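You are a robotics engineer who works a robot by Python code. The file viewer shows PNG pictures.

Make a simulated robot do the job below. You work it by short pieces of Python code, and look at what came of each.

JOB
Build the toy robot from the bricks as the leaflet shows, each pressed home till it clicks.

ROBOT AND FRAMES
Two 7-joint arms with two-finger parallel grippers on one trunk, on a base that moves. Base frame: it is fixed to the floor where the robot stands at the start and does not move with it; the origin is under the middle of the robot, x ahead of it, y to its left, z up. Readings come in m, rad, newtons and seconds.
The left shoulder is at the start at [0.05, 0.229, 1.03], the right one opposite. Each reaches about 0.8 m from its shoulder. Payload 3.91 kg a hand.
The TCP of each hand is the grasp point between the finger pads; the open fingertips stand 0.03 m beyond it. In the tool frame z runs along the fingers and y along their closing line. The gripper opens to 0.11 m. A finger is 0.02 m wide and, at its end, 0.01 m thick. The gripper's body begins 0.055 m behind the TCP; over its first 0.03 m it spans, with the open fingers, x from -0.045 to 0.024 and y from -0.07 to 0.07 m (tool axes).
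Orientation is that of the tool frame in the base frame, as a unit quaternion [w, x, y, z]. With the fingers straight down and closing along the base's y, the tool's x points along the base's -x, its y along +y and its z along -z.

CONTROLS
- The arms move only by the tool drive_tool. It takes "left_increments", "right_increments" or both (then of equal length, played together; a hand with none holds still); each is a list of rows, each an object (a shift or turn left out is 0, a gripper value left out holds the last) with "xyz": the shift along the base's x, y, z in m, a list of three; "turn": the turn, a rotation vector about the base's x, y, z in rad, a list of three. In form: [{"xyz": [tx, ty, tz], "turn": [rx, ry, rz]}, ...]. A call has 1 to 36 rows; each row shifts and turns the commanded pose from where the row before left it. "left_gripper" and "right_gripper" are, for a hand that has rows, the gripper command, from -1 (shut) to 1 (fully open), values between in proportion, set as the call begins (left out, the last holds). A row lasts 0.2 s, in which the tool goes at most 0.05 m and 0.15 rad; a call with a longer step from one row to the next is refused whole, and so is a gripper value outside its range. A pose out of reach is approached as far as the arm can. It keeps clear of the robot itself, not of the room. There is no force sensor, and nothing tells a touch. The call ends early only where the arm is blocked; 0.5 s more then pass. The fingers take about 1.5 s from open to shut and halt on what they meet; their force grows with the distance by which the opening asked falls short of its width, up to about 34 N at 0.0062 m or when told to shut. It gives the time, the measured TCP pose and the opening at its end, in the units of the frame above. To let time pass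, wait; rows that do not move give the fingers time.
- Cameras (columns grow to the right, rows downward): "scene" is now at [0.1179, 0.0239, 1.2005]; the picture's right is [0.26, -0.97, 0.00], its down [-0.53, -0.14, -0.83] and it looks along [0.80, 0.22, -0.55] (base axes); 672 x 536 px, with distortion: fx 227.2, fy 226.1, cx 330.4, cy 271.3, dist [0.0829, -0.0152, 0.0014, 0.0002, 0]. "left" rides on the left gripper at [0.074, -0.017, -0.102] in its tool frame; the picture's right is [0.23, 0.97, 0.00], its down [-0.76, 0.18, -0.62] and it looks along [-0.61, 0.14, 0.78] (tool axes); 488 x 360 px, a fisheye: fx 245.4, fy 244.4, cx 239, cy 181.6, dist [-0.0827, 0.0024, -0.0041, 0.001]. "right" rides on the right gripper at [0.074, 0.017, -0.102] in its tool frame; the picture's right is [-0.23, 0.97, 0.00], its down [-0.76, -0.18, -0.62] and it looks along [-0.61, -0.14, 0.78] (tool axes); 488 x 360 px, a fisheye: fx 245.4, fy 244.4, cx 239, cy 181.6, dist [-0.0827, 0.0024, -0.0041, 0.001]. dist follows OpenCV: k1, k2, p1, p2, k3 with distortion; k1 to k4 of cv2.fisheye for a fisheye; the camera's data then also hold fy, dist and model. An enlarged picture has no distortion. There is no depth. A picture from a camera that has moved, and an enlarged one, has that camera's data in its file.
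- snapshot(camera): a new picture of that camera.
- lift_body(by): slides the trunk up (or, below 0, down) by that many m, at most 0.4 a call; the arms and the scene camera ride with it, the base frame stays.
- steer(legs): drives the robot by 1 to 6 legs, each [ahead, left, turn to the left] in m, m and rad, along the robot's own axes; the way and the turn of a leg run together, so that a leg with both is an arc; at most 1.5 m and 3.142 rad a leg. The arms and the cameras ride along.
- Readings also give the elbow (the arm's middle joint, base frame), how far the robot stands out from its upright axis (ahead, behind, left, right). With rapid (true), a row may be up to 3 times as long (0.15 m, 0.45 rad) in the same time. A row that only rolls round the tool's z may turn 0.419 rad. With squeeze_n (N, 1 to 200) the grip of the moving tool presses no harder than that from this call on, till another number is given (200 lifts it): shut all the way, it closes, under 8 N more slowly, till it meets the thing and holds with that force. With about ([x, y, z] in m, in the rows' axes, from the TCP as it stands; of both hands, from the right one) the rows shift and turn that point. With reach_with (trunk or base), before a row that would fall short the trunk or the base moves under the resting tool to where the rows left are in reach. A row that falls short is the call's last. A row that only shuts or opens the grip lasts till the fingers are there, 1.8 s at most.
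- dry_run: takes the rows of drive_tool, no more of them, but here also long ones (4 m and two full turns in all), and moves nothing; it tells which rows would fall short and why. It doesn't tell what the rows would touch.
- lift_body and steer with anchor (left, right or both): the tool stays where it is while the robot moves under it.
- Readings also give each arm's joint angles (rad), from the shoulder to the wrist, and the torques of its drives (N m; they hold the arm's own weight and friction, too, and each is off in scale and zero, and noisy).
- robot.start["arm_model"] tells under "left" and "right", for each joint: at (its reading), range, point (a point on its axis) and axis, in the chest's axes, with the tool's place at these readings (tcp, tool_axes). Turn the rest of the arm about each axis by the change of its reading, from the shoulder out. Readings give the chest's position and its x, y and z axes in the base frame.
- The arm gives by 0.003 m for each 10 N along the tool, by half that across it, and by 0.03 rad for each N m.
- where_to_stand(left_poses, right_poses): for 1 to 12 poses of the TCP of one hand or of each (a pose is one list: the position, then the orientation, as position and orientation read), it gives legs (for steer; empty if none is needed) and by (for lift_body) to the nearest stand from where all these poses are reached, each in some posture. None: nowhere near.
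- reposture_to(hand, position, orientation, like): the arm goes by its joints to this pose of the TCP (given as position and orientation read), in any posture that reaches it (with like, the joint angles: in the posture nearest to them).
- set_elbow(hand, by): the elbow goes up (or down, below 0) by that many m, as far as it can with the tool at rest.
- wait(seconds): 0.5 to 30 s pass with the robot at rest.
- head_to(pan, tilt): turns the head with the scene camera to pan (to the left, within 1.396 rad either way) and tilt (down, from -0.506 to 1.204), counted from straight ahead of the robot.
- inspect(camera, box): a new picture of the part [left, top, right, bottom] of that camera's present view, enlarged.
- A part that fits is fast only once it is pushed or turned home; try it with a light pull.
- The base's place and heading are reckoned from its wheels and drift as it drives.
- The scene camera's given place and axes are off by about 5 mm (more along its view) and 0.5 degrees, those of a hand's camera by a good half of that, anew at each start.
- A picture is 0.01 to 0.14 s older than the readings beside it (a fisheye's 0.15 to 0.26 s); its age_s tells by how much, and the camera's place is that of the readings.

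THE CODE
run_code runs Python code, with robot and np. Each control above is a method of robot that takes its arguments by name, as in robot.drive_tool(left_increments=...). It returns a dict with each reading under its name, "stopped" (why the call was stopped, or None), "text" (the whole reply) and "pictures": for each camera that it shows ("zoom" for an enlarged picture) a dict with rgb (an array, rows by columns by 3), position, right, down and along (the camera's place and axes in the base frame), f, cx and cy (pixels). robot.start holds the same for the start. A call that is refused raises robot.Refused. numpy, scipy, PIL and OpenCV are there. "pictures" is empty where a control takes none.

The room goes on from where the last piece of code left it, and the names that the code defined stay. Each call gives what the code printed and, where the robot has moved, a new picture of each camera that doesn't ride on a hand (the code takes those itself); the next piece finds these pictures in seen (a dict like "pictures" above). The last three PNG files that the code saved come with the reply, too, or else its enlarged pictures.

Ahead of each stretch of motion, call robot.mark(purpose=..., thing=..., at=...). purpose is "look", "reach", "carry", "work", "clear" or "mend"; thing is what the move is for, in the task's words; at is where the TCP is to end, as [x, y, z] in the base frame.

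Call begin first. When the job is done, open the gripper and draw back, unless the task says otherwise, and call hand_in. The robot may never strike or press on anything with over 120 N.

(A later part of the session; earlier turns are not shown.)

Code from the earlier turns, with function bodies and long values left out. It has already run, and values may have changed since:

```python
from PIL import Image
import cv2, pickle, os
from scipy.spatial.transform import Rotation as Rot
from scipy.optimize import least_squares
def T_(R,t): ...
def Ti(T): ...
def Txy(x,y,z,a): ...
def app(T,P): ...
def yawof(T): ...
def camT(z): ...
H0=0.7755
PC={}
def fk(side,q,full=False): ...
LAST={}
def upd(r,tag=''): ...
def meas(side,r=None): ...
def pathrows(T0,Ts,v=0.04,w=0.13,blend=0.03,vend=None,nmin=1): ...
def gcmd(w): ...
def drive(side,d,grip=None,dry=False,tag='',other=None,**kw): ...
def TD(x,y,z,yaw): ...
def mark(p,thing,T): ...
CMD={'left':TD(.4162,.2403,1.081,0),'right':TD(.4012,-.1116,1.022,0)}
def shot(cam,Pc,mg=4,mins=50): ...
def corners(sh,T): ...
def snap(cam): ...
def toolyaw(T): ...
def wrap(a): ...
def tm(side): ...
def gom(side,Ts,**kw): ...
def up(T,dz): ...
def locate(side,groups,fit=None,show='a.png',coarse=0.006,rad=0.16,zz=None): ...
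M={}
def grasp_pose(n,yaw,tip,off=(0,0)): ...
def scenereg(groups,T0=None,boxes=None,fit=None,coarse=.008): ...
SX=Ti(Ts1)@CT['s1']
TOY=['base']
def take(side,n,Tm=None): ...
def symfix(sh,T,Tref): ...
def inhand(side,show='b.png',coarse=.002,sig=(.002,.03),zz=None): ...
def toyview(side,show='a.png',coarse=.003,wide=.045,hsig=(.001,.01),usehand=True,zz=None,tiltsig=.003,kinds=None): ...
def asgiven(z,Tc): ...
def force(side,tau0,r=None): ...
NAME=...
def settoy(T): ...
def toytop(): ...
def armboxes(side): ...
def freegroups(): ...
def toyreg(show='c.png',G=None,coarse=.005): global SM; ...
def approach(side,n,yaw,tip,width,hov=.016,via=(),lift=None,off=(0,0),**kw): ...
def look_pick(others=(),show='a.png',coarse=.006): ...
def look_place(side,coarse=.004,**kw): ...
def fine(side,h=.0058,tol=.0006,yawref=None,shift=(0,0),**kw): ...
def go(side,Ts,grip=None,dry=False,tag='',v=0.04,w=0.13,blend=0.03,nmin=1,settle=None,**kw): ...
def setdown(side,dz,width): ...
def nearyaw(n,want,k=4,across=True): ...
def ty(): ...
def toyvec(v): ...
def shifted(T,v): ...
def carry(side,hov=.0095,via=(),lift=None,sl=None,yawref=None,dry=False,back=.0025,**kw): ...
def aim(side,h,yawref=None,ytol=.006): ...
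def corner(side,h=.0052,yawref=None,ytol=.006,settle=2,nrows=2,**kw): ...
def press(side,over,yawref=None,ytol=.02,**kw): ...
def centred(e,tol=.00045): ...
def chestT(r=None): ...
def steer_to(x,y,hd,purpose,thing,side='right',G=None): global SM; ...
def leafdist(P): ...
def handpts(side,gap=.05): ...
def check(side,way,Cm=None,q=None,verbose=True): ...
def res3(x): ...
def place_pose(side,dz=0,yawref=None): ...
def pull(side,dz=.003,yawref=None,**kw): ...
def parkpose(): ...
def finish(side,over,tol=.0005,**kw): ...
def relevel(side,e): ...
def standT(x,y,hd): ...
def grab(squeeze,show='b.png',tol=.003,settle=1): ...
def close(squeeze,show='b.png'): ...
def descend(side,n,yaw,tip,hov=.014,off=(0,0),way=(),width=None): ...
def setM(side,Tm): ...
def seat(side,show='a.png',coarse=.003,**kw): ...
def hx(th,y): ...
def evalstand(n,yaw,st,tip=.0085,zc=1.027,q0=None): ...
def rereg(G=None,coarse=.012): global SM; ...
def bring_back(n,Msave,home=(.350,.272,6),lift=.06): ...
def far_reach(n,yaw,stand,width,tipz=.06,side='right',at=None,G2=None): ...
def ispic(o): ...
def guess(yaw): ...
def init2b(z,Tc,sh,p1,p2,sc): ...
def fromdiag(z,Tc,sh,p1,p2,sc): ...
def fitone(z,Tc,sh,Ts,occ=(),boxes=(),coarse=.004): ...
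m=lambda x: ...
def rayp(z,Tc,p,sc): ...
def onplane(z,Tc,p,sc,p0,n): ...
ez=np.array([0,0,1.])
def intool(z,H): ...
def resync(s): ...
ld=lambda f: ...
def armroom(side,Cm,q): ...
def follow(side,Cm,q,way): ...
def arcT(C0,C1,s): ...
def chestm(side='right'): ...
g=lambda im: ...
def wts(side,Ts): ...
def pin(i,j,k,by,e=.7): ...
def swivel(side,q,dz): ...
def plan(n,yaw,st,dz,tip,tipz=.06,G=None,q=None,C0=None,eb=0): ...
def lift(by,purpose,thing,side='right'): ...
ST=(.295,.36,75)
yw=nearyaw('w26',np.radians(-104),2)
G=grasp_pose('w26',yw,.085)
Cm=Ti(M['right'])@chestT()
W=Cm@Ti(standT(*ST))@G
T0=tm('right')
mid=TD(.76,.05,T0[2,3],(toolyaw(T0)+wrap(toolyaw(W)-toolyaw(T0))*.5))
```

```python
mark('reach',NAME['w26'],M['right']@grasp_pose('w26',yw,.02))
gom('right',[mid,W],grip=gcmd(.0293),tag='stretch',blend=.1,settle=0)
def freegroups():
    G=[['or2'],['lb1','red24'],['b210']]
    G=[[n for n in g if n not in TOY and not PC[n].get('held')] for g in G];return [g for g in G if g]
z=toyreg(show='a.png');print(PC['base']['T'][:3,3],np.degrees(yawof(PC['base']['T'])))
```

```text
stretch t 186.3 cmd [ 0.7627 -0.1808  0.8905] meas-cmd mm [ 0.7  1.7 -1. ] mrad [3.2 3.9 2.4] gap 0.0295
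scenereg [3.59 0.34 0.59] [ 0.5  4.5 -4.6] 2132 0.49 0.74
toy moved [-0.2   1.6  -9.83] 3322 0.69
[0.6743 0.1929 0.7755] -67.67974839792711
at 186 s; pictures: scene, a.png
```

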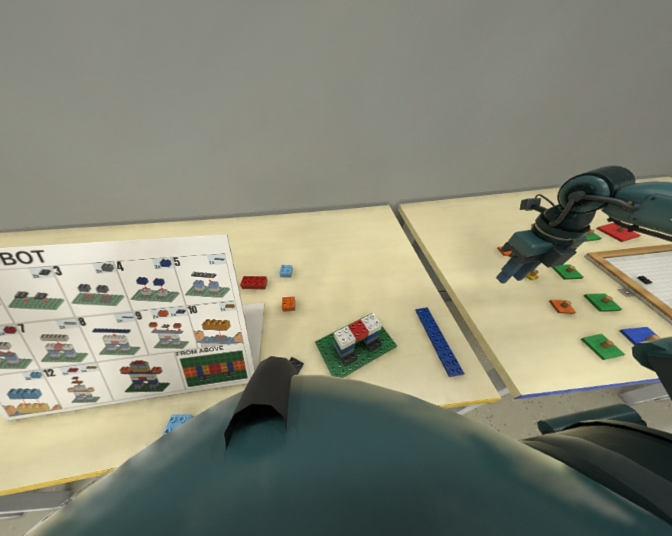

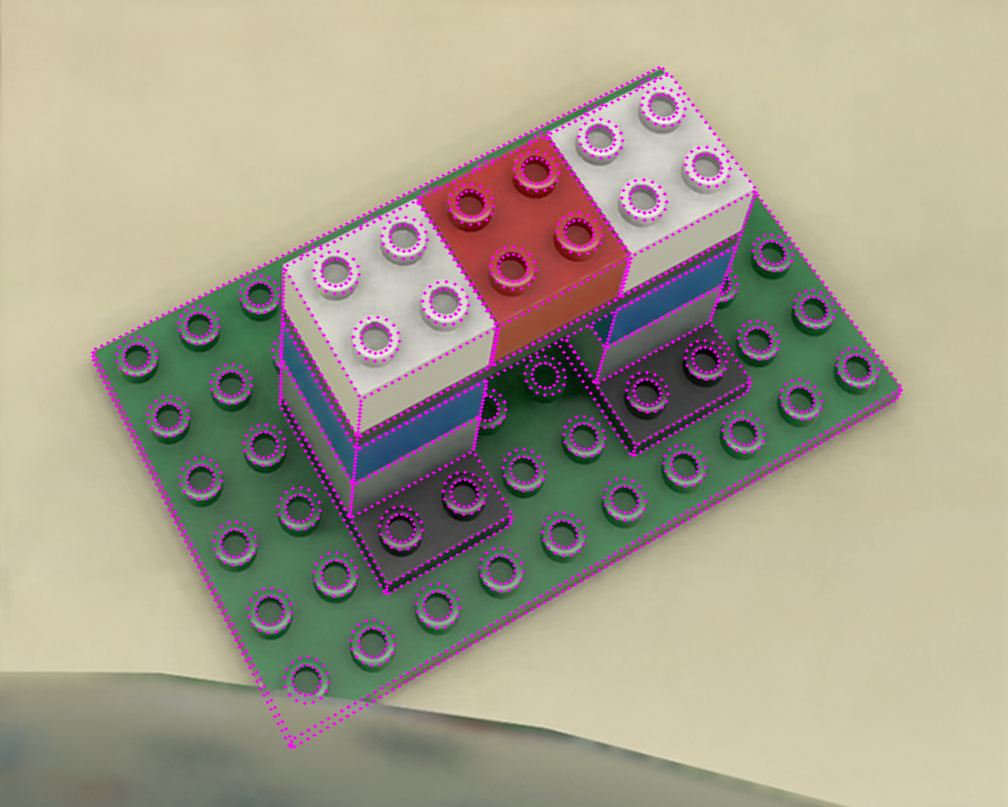

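```python
bx=armboxes('right')+armboxes('left')
Tc,Tg,vs=scenereg([['or2'],['b210']],boxes=bx);SM=Tc@Ti(SX)@Ti(Tg)
z=shot('scene',app(Ti(Tc),np.vstack([corners(PC[n]['sh'],PC[n]['T']) for n in('lb1','red24')])),mg=5)
for n in('lb1','red24'):
    old=PC[n]['T'];PC[n]['T']=fitone(z,Tc,PC[n]['sh'],[old],coarse=.006);print(n,(PC[n]['T'][:2,3]-old[:2,3])*1e3)
z=toyreg(show=None);print(PC['base']['T'][:3,3],np.degrees(yawof(PC['base']['T'])))
Cm=chestm();p=app(Cm,[-.45,0,0]);print(p)
steer_to(p[0],p[1],np.degrees(yawof(Cm)),'look','missing yellow 2x4 plate and red 2x2 plate')
s=snap('scene');Image.fromarray(cv2.resize((255*(s['rgb']/255.)**.7).astype(np.uint8),None,fx=2.4,fy=2.4,interpolation=cv2.INTER_CUBIC)).save('b.png')
```

```text
scenereg [-3.64  0.08 -0.54] [-1.3 -4.2  4.7] 1470 0.23 0.95
  fit [0.9051 0.3564] -8.9 302 0.2 0.98
lb1 [-1.8396  3.5293]
  fit [0.8714 0.4421] 83.1 524 0.28 0.91
red24 [-1.9977  3.8658]
scenereg [ 0.13 -0.04  0.06] [0.  0.3 0.1] 2600 0.24 0.94
toy moved [-0.66 -0.9   5.83] 3323 0.78
[0.6732 0.1931 0.7755] -67.34597033854571
[-0.1008  0.2288  1.1295]
steer t 189.1 leg [-0.45 -0.  ] 0.0 chest [-0.0983, 0.2253, 1.1345] 6.021301639446521 stopped None
at 189 s; pictures: scene, b.png
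```

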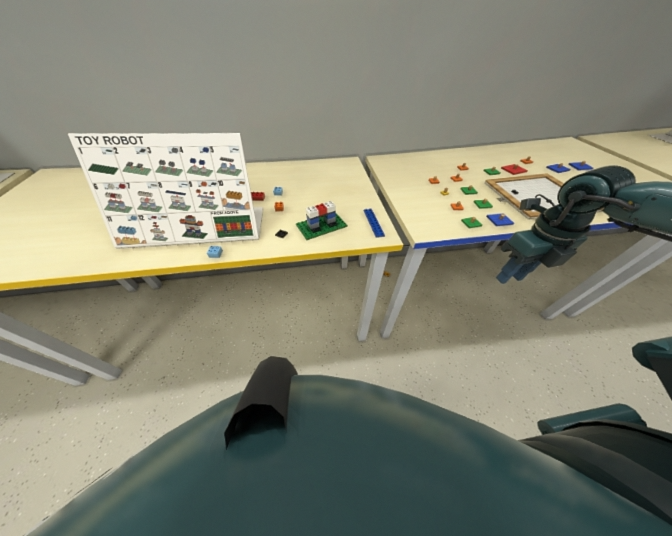

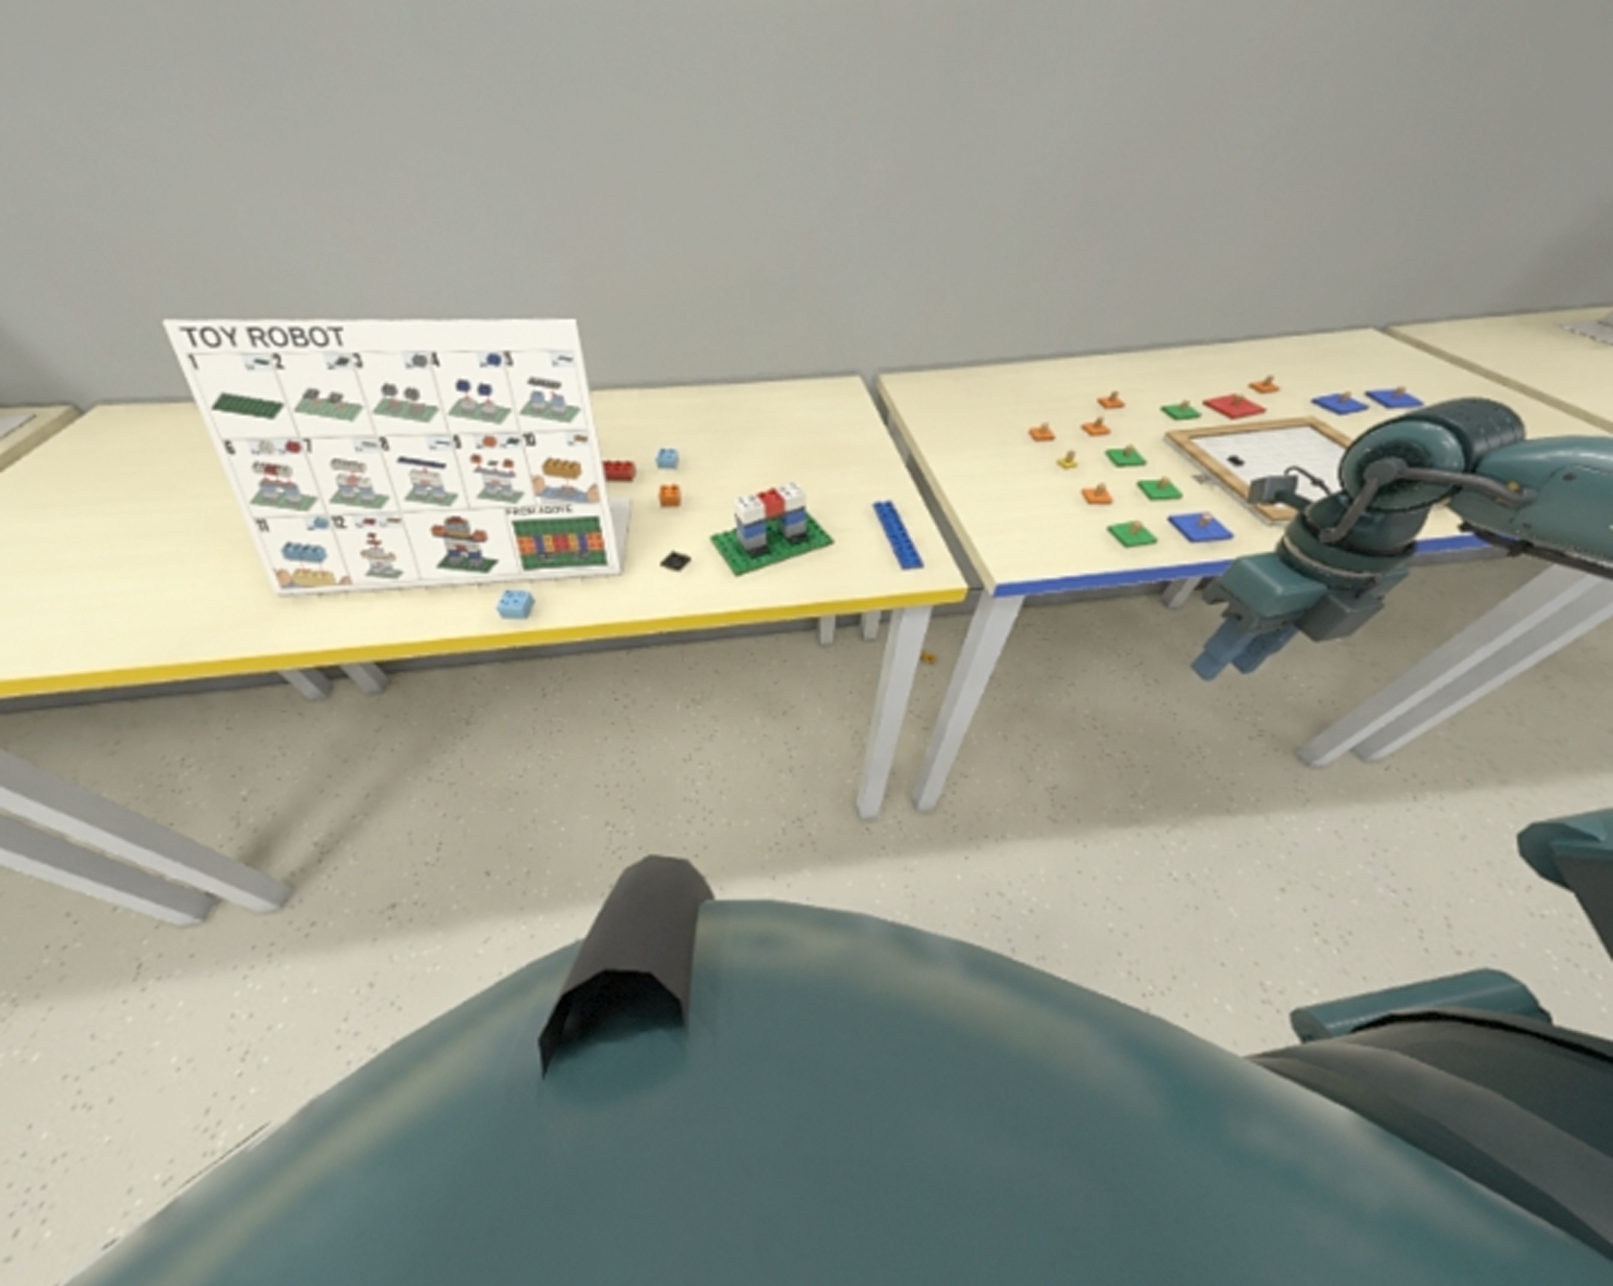

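```python
vs=rereg([['or2'],['b210'],['k22'],['lbF'],['lb1','red24'],['base']])
zY=robot.inspect(camera='scene',box=[345,240,425,304])['pictures']['zoom'];zY['cam']='scene'
zF=robot.inspect(camera='scene',box=[300,200,500,360])['pictures']['zoom'];zF['cam']='scene'
g=lambda im:(255*(im/255.)**.6).astype(np.uint8)
Image.fromarray(cv2.resize(g(zY['rgb']),None,fx=2,fy=2,interpolation=cv2.INTER_CUBIC)).save('a.png')
Image.fromarray(cv2.resize(g(zF['rgb']),None,fx=2,fy=2,interpolation=cv2.INTER_CUBIC)).save('b.png')
l_=snap('left');Image.fromarray(cv2.resize(g(l_['rgb']),None,fx=2.6,fy=2.6,interpolation=cv2.INTER_CUBIC)).save('c.png')
TcS=SM@camT(zY)@SX;print(TcS,camT(zY))
```

```text
scenereg [-4.36 -0.37 -0.18] [ 1.8 -0.4  0.2] 6693 0.34 0.92
  map shift at table [-4.1  0.7  0. ] 0.2
[[-0.0944 -0.7504  0.6542  0.0129]
 [-0.9955  0.0713 -0.0618  0.2233]
 [-0.0002 -0.6571 -0.7538  1.2831]
 [ 0.      0.      0.      1.    ]] [[-0.0951 -0.7489  0.6559  0.0104]
 [-0.9955  0.0714 -0.0627  0.2206]
 [ 0.0001 -0.6589 -0.7523  1.2811]
 [ 0.      0.      0.      1.    ]]
at 189 s; pictures: a.png, b.png, c.png
```

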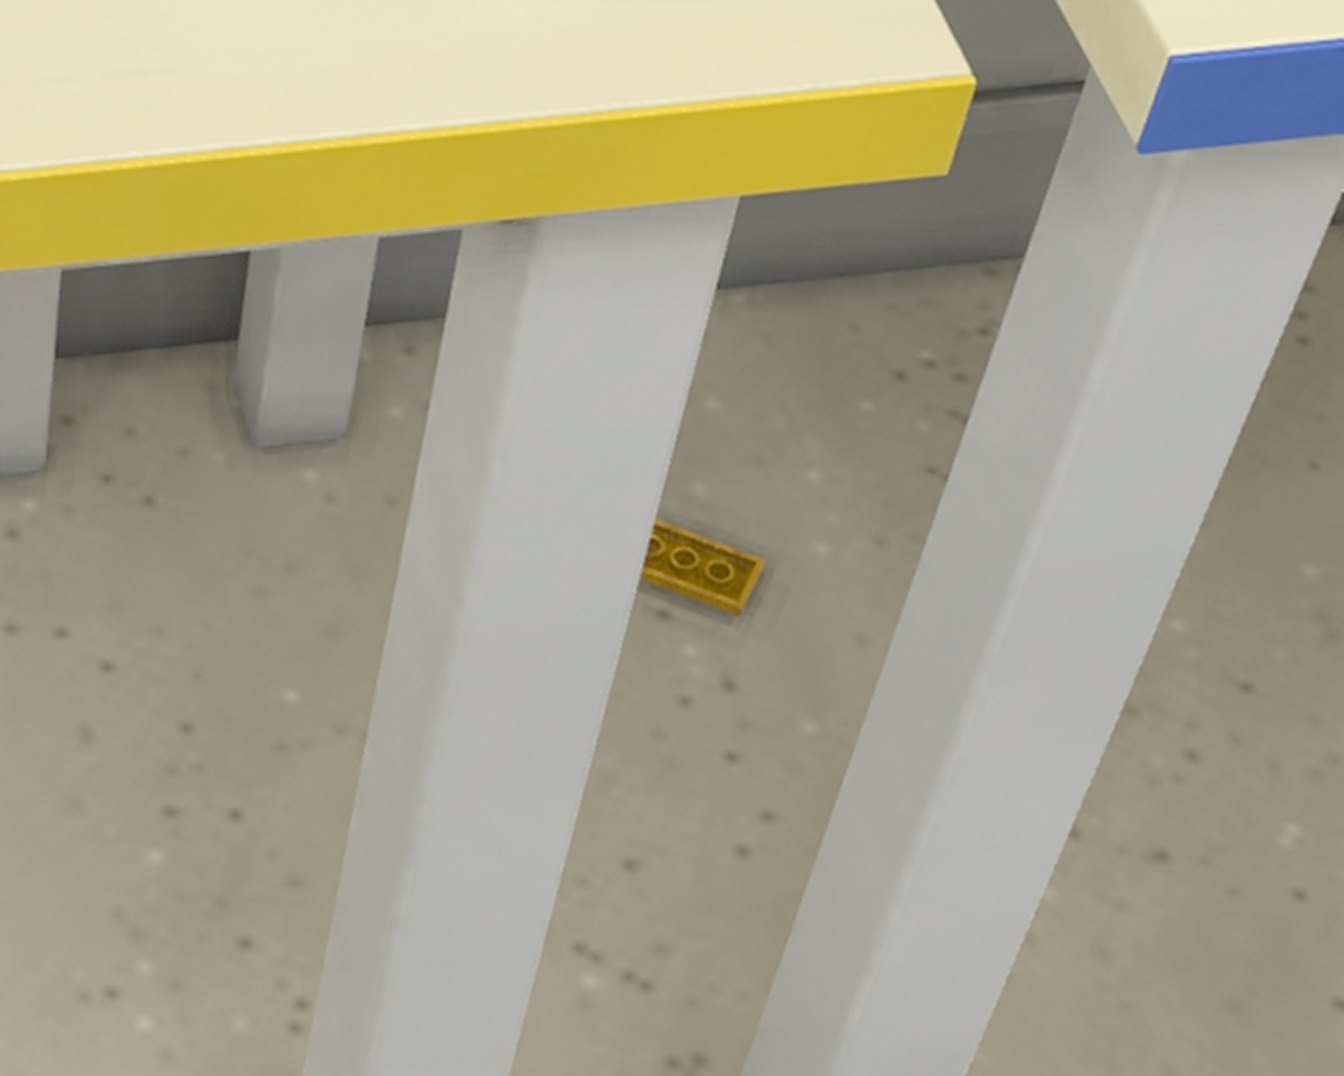

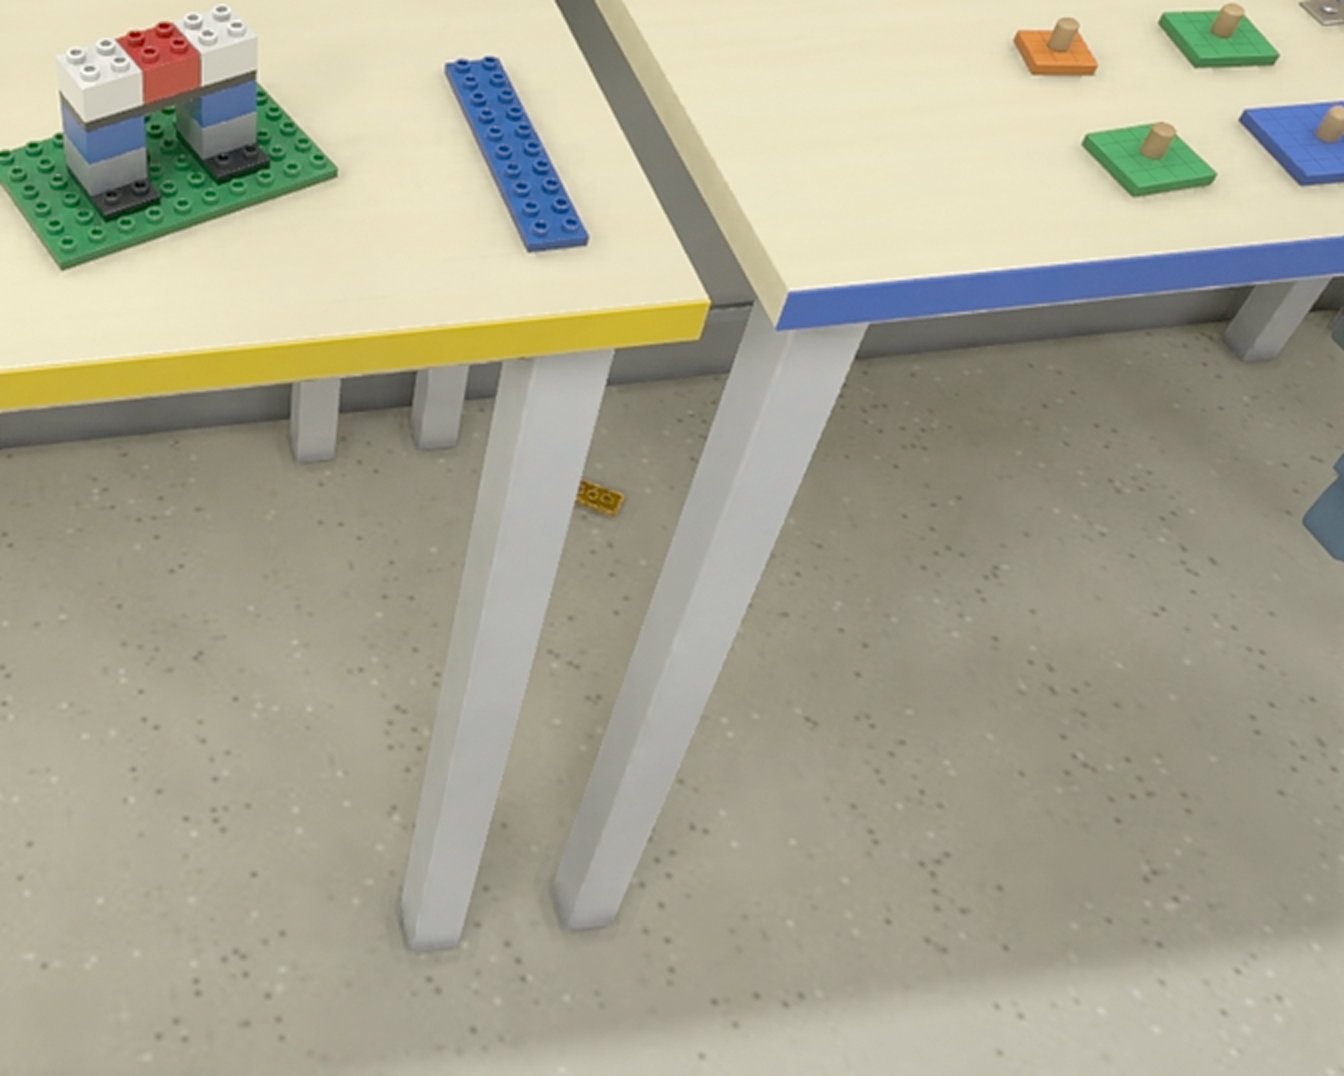

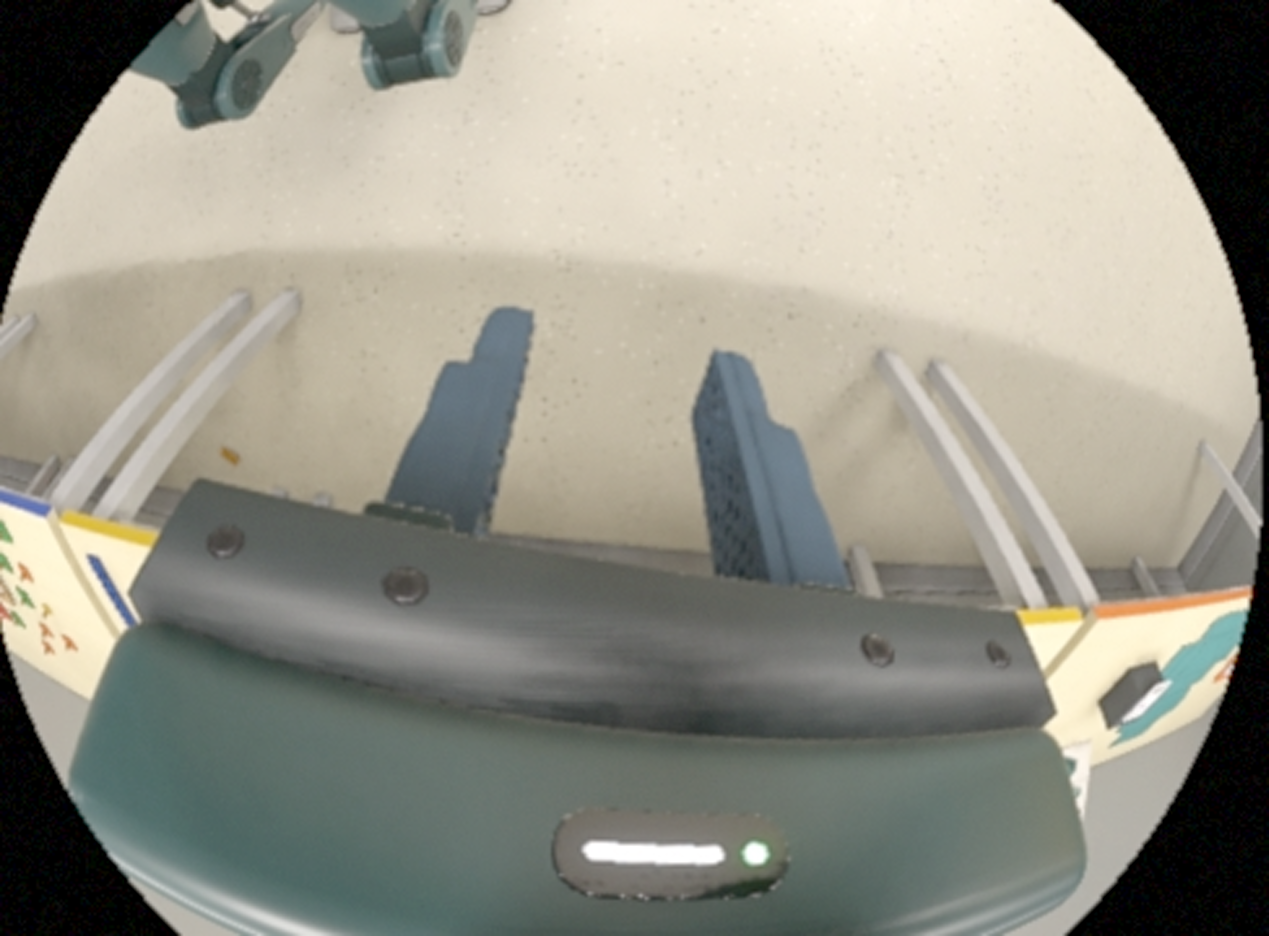

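```python
zf=.002  # floor in the map
P=lambda z,p,h:np.round(onplane(z,TcS,p,2,[0,0,h],ez),4)
print('tubes',[P(zY,p,zf+.0105) for p in((720,571),(685,558),(650,545))],'corners',P(zY,(764,560),zf+.0105),P(zY,(742,605),zf+.0105))
print('leg1 front',P(zF,(410,951),zf),P(zF,(459,947),zf),P(zF,(402,915),zf));print('leg2 front',P(zF,(569,931),zf),P(zF,(613,926),zf),P(zF,(554,895),zf))
print('rear legs',P(zF,(297,462),zf),P(zF,(334,459),zf),P(zF,(420,450),zf),P(zF,(457,447),zf),'far right rear',P(zF,(1243,361),zf),P(zF,(1274,359),zf))
print('wall',P(zF,(0,448),zf),P(zF,(1200,320),zf))
c1=P(zY,(976,76),H0);print('table corner',c1,'edge',P(zY,(0,172),H0));n_=np.array([1,.0525,0])
print('slab bottom',onplane(zY,TcS,(948,174),2,c1,n_),'puzzle corner top/bottom',onplane(zY,TcS,(1170,56),2,c1,n_),onplane(zY,TcS,(1139,153),2,c1,n_))
zYL=robot.inspect(camera='left',box=[58,150,118,205])['pictures']['zoom'];zYL['cam']='left'
zG=robot.inspect(camera='scene',box=[390,170,672,360])['pictures']['zoom'];zG['cam']='scene'
Image.fromarray(cv2.resize(g(zYL['rgb']),None,fx=2,fy=2,interpolation=cv2.INTER_CUBIC)).save('a.png')
Image.fromarray(cv2.resize(g(zG['rgb']),None,fx=2,fy=2,interpolation=cv2.INTER_CUBIC)).save('b.png')
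for s_ in('left','right'):
    q=np.zeros(7);q[3]=.035;Tt,p,a=fk(s_,q,True);print(s_,np.round(p,3),Tt[:3,3],np.linalg.norm(Tt[:3,3]-p[1]))
```

```text
tubes [array([ 1.0501, -0.2937,  0.0125]), array([ 1.0589, -0.2803,  0.0125]), array([ 1.0677, -0.2668,  0.0125])] corners [ 1.0545 -0.3145  0.0125] [ 1.0301 -0.2982  0.0125]
leg1 front [0.5674 0.0066 0.002 ] [ 0.567  -0.0367  0.002 ] [0.6011 0.0078 0.002 ]
leg2 front [ 0.5724 -0.136   0.002 ] [ 0.5733 -0.1758  0.002 ] [ 0.6071 -0.1309  0.002 ]
rear legs [1.1448 0.0326 0.002 ] [ 1.1454 -0.0092  0.002 ] [ 1.1497 -0.1075  0.002 ] [ 1.1503 -0.1498  0.002 ] far right rear [ 1.1982 -1.1044  0.002 ] [ 1.1979 -1.1429  0.002 ]
wall [1.1975 0.363  0.002 ] [ 1.2708 -1.0899  0.002 ]
table corner [ 0.548  -0.0665  0.7755] edge [0.5391 0.1287 0.7755]
slab bottom [ 0.548  -0.0672  0.7489] puzzle corner top/bottom [ 0.5501 -0.1065  0.7755] [ 0.5502 -0.1076  0.7491]
left [[ 0.05   0.165  0.   ]
 [ 0.05   0.229  0.   ]
 [ 0.05   0.229 -0.093]
 [ 0.07   0.229 -0.31 ]
 [ 0.053  0.229 -0.407]
 [ 0.06   0.229 -0.611]
 [ 0.062  0.229 -0.666]] [ 0.0671  0.2291 -0.8005] 0.800710166580292
right [[ 0.05  -0.165  0.   ]
 [ 0.05  -0.229  0.   ]
 [ 0.05  -0.229 -0.093]
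 [ 0.07  -0.229 -0.31 ]
 [ 0.053 -0.229 -0.407]
 [ 0.061 -0.229 -0.611]
 [ 0.063 -0.229 -0.666]] [ 0.0673 -0.2291 -0.8005] 0.800657502986253
at 189 s; pictures: a.png, b.png
```

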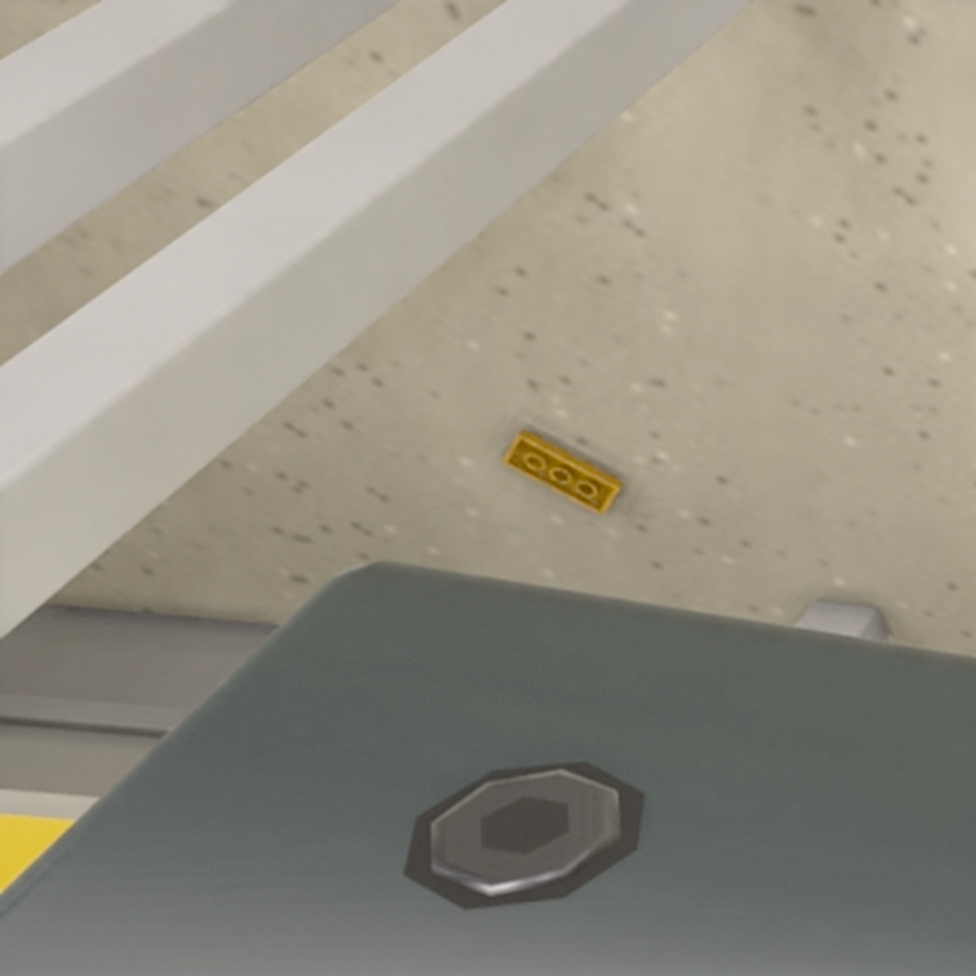

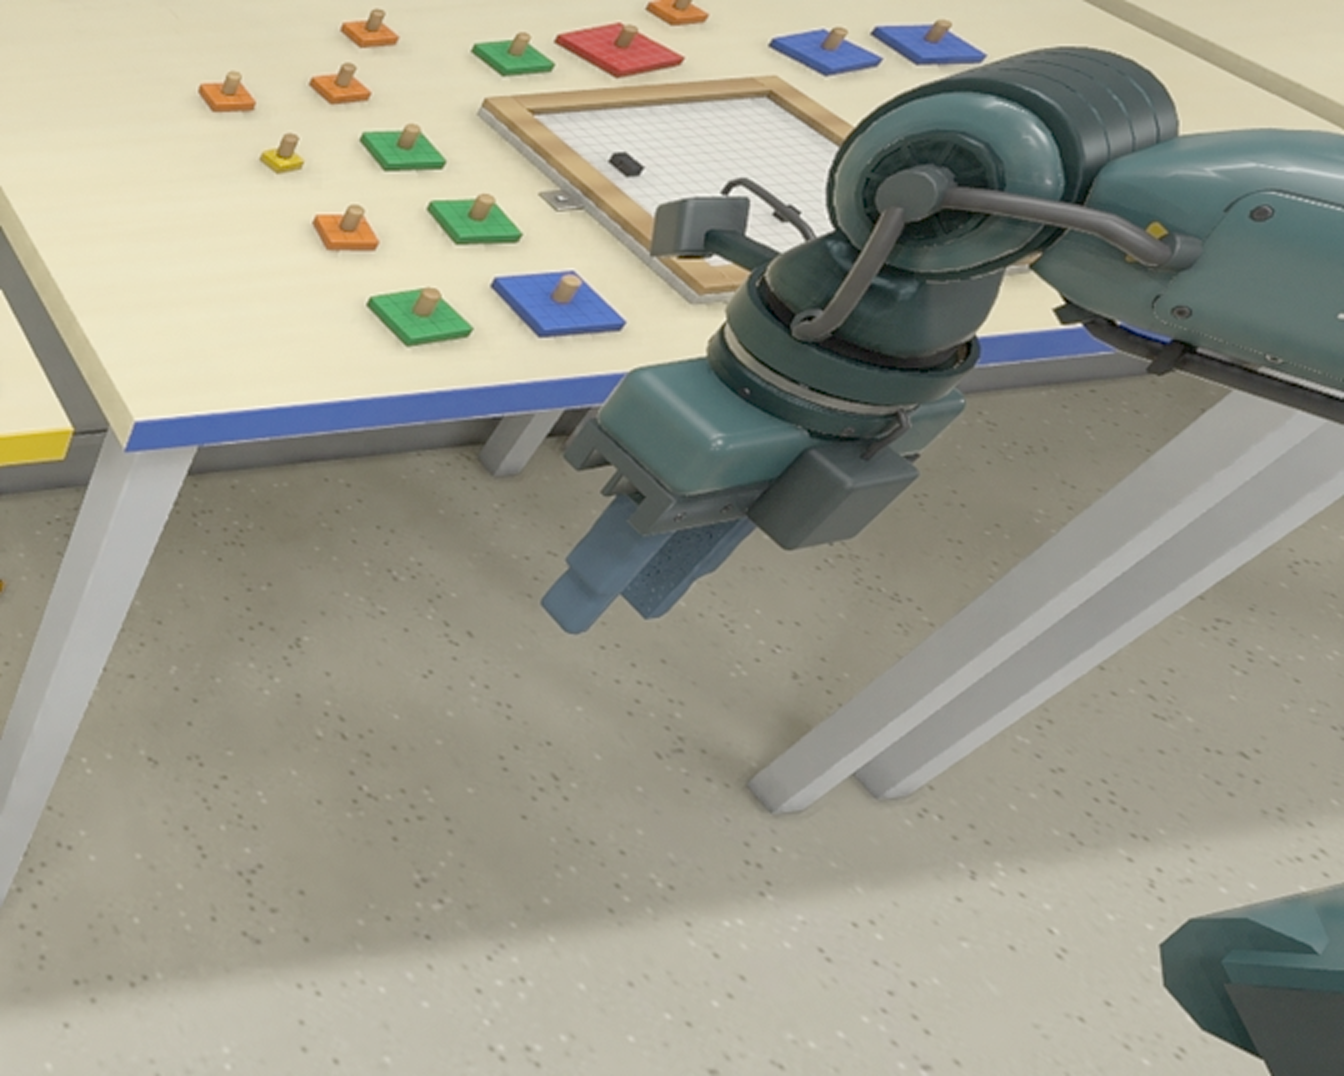

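```python
YPL=dict(c=np.array([1.0589,-.2803]),yaw=np.arctan2(-.2668+.2937,1.0677-1.0501));print(np.degrees(YPL['yaw']))
def rakeT(tip,inc,az,L):
    """tool pose (camera side low) whose rake tip, L beyond the TCP, is at tip"""
    zt=np.array([np.cos(inc)*np.cos(az),np.cos(inc)*np.sin(az),-np.sin(inc)]);xt=np.array([-np.sin(inc)*np.cos(az),-np.sin(inc)*np.sin(az),-np.cos(inc)])
    return T_(np.c_[xt,np.cross(zt,xt),zt],np.array(tip)-zt*L)
for side in('left','right'):
  for x in(.6,.8,.9,.95,1.0,1.03,1.06):
    print(side,x,end=' ');wts(side,[M[side]@rakeT([x,-.31,.005],np.radians(53),0,.175)])
  for x in(.3,.45,.6):
    print(side,'floor pick',x,end=' ');wts(side,[M[side]@TD(x,-.35,.036,0)])
```

```text
56.804275509306564
left 0.6 stand [ 0.224 -0.642] 6.3 by -0.3 hx 0.418 | legs: [[0.225, -0.9, 0.0]] by: -0.3
left 0.8 stand [ 0.282 -0.484] -23.7 by -0.3 hx 0.41 | legs: [[0.3, -0.75, 0.0], [0.0, 0.0, -0.524]] by: -0.3
left 0.9 stand [ 0.348 -0.402] -53.7 by -0.3 hx 0.405 | legs: [[0.375, -0.675, 0.0], [0.0, 0.0, -1.047]] by: -0.3
left 0.95 stand [ 0.348 -0.402] -53.7 by -0.3 hx 0.405 | legs: [[0.375, -0.675, 0.0], [0.0, 0.0, -1.047]] by: -0.3
left 1.0 stand [ 0.348 -0.402] -53.7 by -0.3 hx 0.405 | legs: [[0.375, -0.675, 0.0], [0.0, 0.0, -1.047]] by: -0.3
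left 1.03 legs: None
by: None
left 1.06 legs: None
by: None
left floor pick 0.3 legs: None
by: None
left floor pick 0.45 legs: None
by: None
left floor pick 0.6 legs: None
by: None
right 0.6 stand [0.224 0.037] 6.3 by -0.3 hx 0.382 | legs: [[0.3, -0.225, 0.0]] by: -0.3
right 0.8 stand [ 0.24  -0.112] 36.3 by -0.3 hx 0.345 | legs: [[0.3, -0.375, 0.0], [0.0, 0.0, 0.524]] by: -0.3
right 0.9 stand [ 0.257 -0.261] 66.3 by -0.3 hx 0.324 | legs: [[0.3, -0.525, 0.0], [0.0, 0.0, 1.047]] by: -0.3
right 0.95 stand [ 0.348 -0.402] 66.3 by -0.3 hx 0.331 | legs: [[0.375, -0.675, 0.0], [0.0, 0.0, 1.047]] by: -0.3
right 1.0 stand [ 0.348 -0.402] 96.3 by -0.3 hx 0.366 | legs: [[0.375, -0.675, 0.0], [0.0, 0.0, 1.571]] by: -0.3
right 1.03 legs: None
by: None
right 1.06 legs: None
by: None
right floor pick 0.3 legs: None
by: None
right floor pick 0.45 legs: None
by: None
right floor pick 0.6 legs: None
by: None
at 189 s; pictures: scene
```

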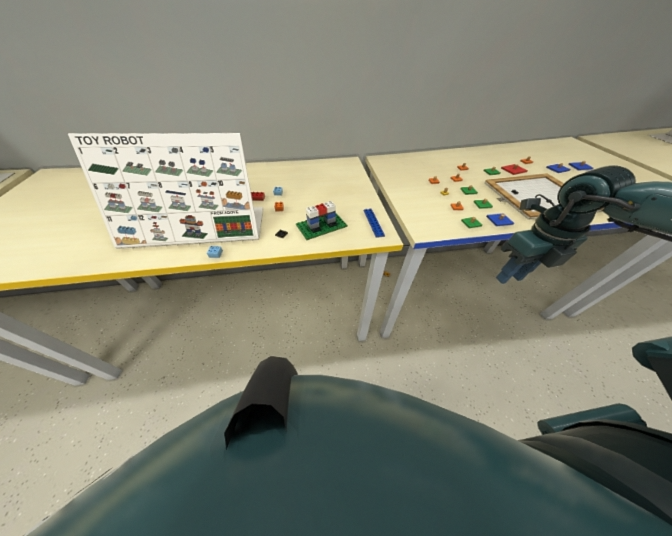

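```python
C=chestT()
for z_ in(.12,.07,.045,.034):
    T=C@TD(.08,.36,z_,0);d=pathrows(CMD['left'],[T],v=1,w=2)
    print(z_,end=' ');drive('left',d,dry=True)
    print('   ',end='');wts('left',[T])
print(LAST['trunk travel left (down, up)'],LAST['chest position'])
```

```text
0.12 dry 1 left hand would fall short: row 1 (row 1: joint 3 at its end (1 is at the shoulder); short by 0.236 m and 0.035 rad; the last pose is in reach with the trunk moved by -0.3 m; with reach_with the robot looks for a place from which the rows are in reach)
   stand [-0.099  0.228] 6.3 by -0.3 hx 0.372 | legs: [] by: -0.3
0.07 dry 1 left hand would fall short: row 1 (row 1: joint 3 at its end (1 is at the shoulder); short by 0.288 m and 0.035 rad; the last pose is in reach with the trunk moved by -0.35 m; with reach_with the robot looks for a place from which the rows are in reach)
   legs: None
by: None
0.045 dry 2 left hand would fall short: row 2 (row 2: joint 3 at its end (1 is at the shoulder); short by 0.313 m and 0.052 rad; the last pose is in reach with the trunk moved by -0.35 m; with reach_with the robot looks for a place from which the rows are in reach)
   legs: None
by: None
0.034 dry 2 left hand would fall short: row 2 (row 2: joint 3 at its end (1 is at the shoulder); short by 0.323 m and 0.052 rad; the last pose is in reach with the trunk moved by -0.35 m; with reach_with the robot looks for a place from which the rows are in reach)
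   legs: None
by: None
[-0.354, 0.149] [-0.0983, 0.2253, 1.1345]
at 189 s; pictures: scene
```

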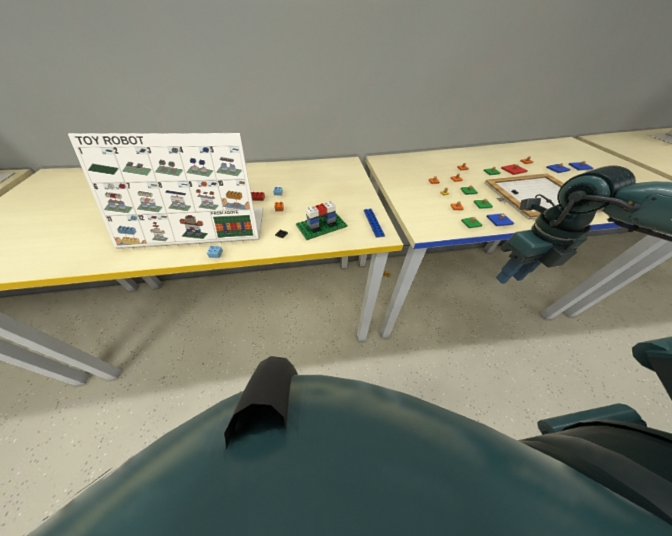

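```python
def Vf(a): return np.eye(2) if abs(a)<1e-6 else np.array([[np.sin(a),np.cos(a)-1],[1-np.cos(a),np.sin(a)]])/a
def steer_path(sts,purpose,thing,side='right',at=None):
    C0=chestT();Cm=Ti(M[side])@C0;Cm[2,3]=0;legs=[];C=Cm
    for st in sts:
        N=standT(*st);D=Ti(C)@N;a=yawof(D);l=np.linalg.solve(Vf(a),D[:2,3]);legs.append([float(l[0]),float(l[1]),float(a)]);C=N
    D0=C0@Ti(Cm)@C@Ti(C0);mark(purpose,thing,D0@CMD[side] if at is None else at);old={s:meas(s) for s in CMD}
    r=robot.steer(legs=legs);upd(r,'steer');C1=chestT();D=C1@Ti(C0)
    D[:2,3]+=np.mean([np.zeros(2)]+[(meas(s)[:3,3]-(D@old[s])[:3,3])[:2] for s in CMD],axis=0)
    for s in CMD: CMD[s]=D@CMD[s]
    print('steer t',r['time_s'],'legs',np.round(legs,3).tolist(),'chest',r['chest position'],round(np.degrees(yawof(C1)),2),'stopped',r['stopped'],[np.round((meas(s)[:3,3]-CMD[s][:3,3])*1e3,1) for s in CMD],'gaps',r['left_finger_gap'],r['right_finger_gap'])
def sweepcheck(sts):
    C=chestm();out={s:[] for s in CMD};td=9;low=9
    for st in sts:
        N=standT(*st);N[2,3]=C[2,3]
        for s_ in np.linspace(0,1,13):
            A=arcT(C,N,s_)
            for s in CMD: out[s].append(armroom(s,A,np.array(LAST[s+'_joint angles']))[0])
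            T=A@fk('right',np.array(LAST['right_joint angles']));td=min(td,np.linalg.norm(T[:2,3]-PC['base']['T'][:2,3]));low=min(low,T[2,3]-.03-H0)
        C=N
    print({s:{k:round(float(min(r[k] for r in out[s])),3) for k in out[s][0]} for s in CMD},'hand-toy',round(td,3),'tips',round(low,3),'end',T[:3,3])
for n in('w26','green','or1','yel'): PC[n]['T']=Txy(-.002,.0035,0,0)@PC[n]['T']
sts=[(.325,.28,22),(.295,.36,75)];sweepcheck(sts);print(LAST['right_elbow'],LAST['right_joint angles'])
```

```text
{'left': {'upper': 0.404, 'fore': 0.346, 'wrist': 0.311, 'hand': 0.271}, 'right': {'upper': 0.079, 'fore': 0.053, 'wrist': 0.056, 'hand': 0.037}} hand-toy 0.249 tips 0.082 end [0.8648 0.5884 0.8874]
[0.0332, -0.3029, 1.1291] [1.375, 1.55, -1.541, 1.773, -1.606, 1.414, 0.204]
at 189 s; pictures: none, as the robot has not moved
```

```python
steer_path(sts,'reach',NAME['w26'],at=M['right']@grasp_pose('w26',yw,.02))
Msave=M['right'].copy()
r_=snap('right');Image.fromarray(cv2.resize((255*(r_['rgb']/255.)**.8).astype(np.uint8),None,fx=2.6,fy=2.6,interpolation=cv2.INTER_CUBIC)).save('b.png')
Tm,zz=locate('right',[['w26','green','or1','yel'],['red24','lb1']],fit=['w26','green','or1','yel','red24','lb1'],rad=.3,coarse=.02)
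print(armroom('right',chestm(),np.array(LAST['right_joint angles']))[0],chestm()[:3,3],np.degrees(yawof(chestm())))
```

```text
STOPPED: stopped in leg 2: the robot was blocked (the scanner: something stands in the base's way); the commanded pose is now the measured one | time_s: 195.1
left_position: [0.3658, 0.7415, 1.0502]
left_orientation: [0.001, -0.172, 0.985, -0.001]
left_finger_gap: 0.0403
left_joint angles: [1.801, 1.721, -1.339, 2.342, -1.264, 1.916, -2.639]
left_joint torques: [3.49, -1.87, 4.98, -1.63, 0.02, 0.05, -0.08]
left_elbow: [0.0849, 0.7609, 1.132]
right_position: [0.895, 0.042, 0.8911]
right_orientation: [-0.001, 0.964, 0.267, -0.002]
right_finger_gap: 0.0295
right_joint angles: [1.377, 1.55, -1.541, 1.773, -1.604, 1.414, 0.204]
right_joint torques: [6.78, 2.63, 6.67, 0.22, 0.03, -0.01, 0.1]
right_elbow: [0.6631, -0.1422, 1.126]
trunk travel
steer t 195.1 legs [[0.425, -0.054, 0.274], [0.042, 0.078, 0.925]] chest [0.3323, 0.2877, 1.1335] 29.66 stopped stopped in leg 2: the robot was blocked (the scanner: something stands in the base's way); the commanded pose is now the measured one [array([ 0.3, -0.4, -0.9]), array([-1.7,  1. ,  0.6])] gaps 0.0403 0.0295
locate: map-pred mm [3.18 1.   1.6 ] mrad [-0.5  0.8  0.8] sd [1.56 1.21 1.08 2.7  2.75 5.42] 351 0.2 0.97 tips above table 83.0
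{'upper': np.float64(0.34960425875809664), 'fore': np.float64(0.3358538253630137), 'wrist': np.float64(0.338733220017605), 'hand': np.float64(0.3110655555962502)} [0.3344 0.2936 1.13  ] 29.96574237473396
at 195 s; pictures: scene, b.png, a.png
```

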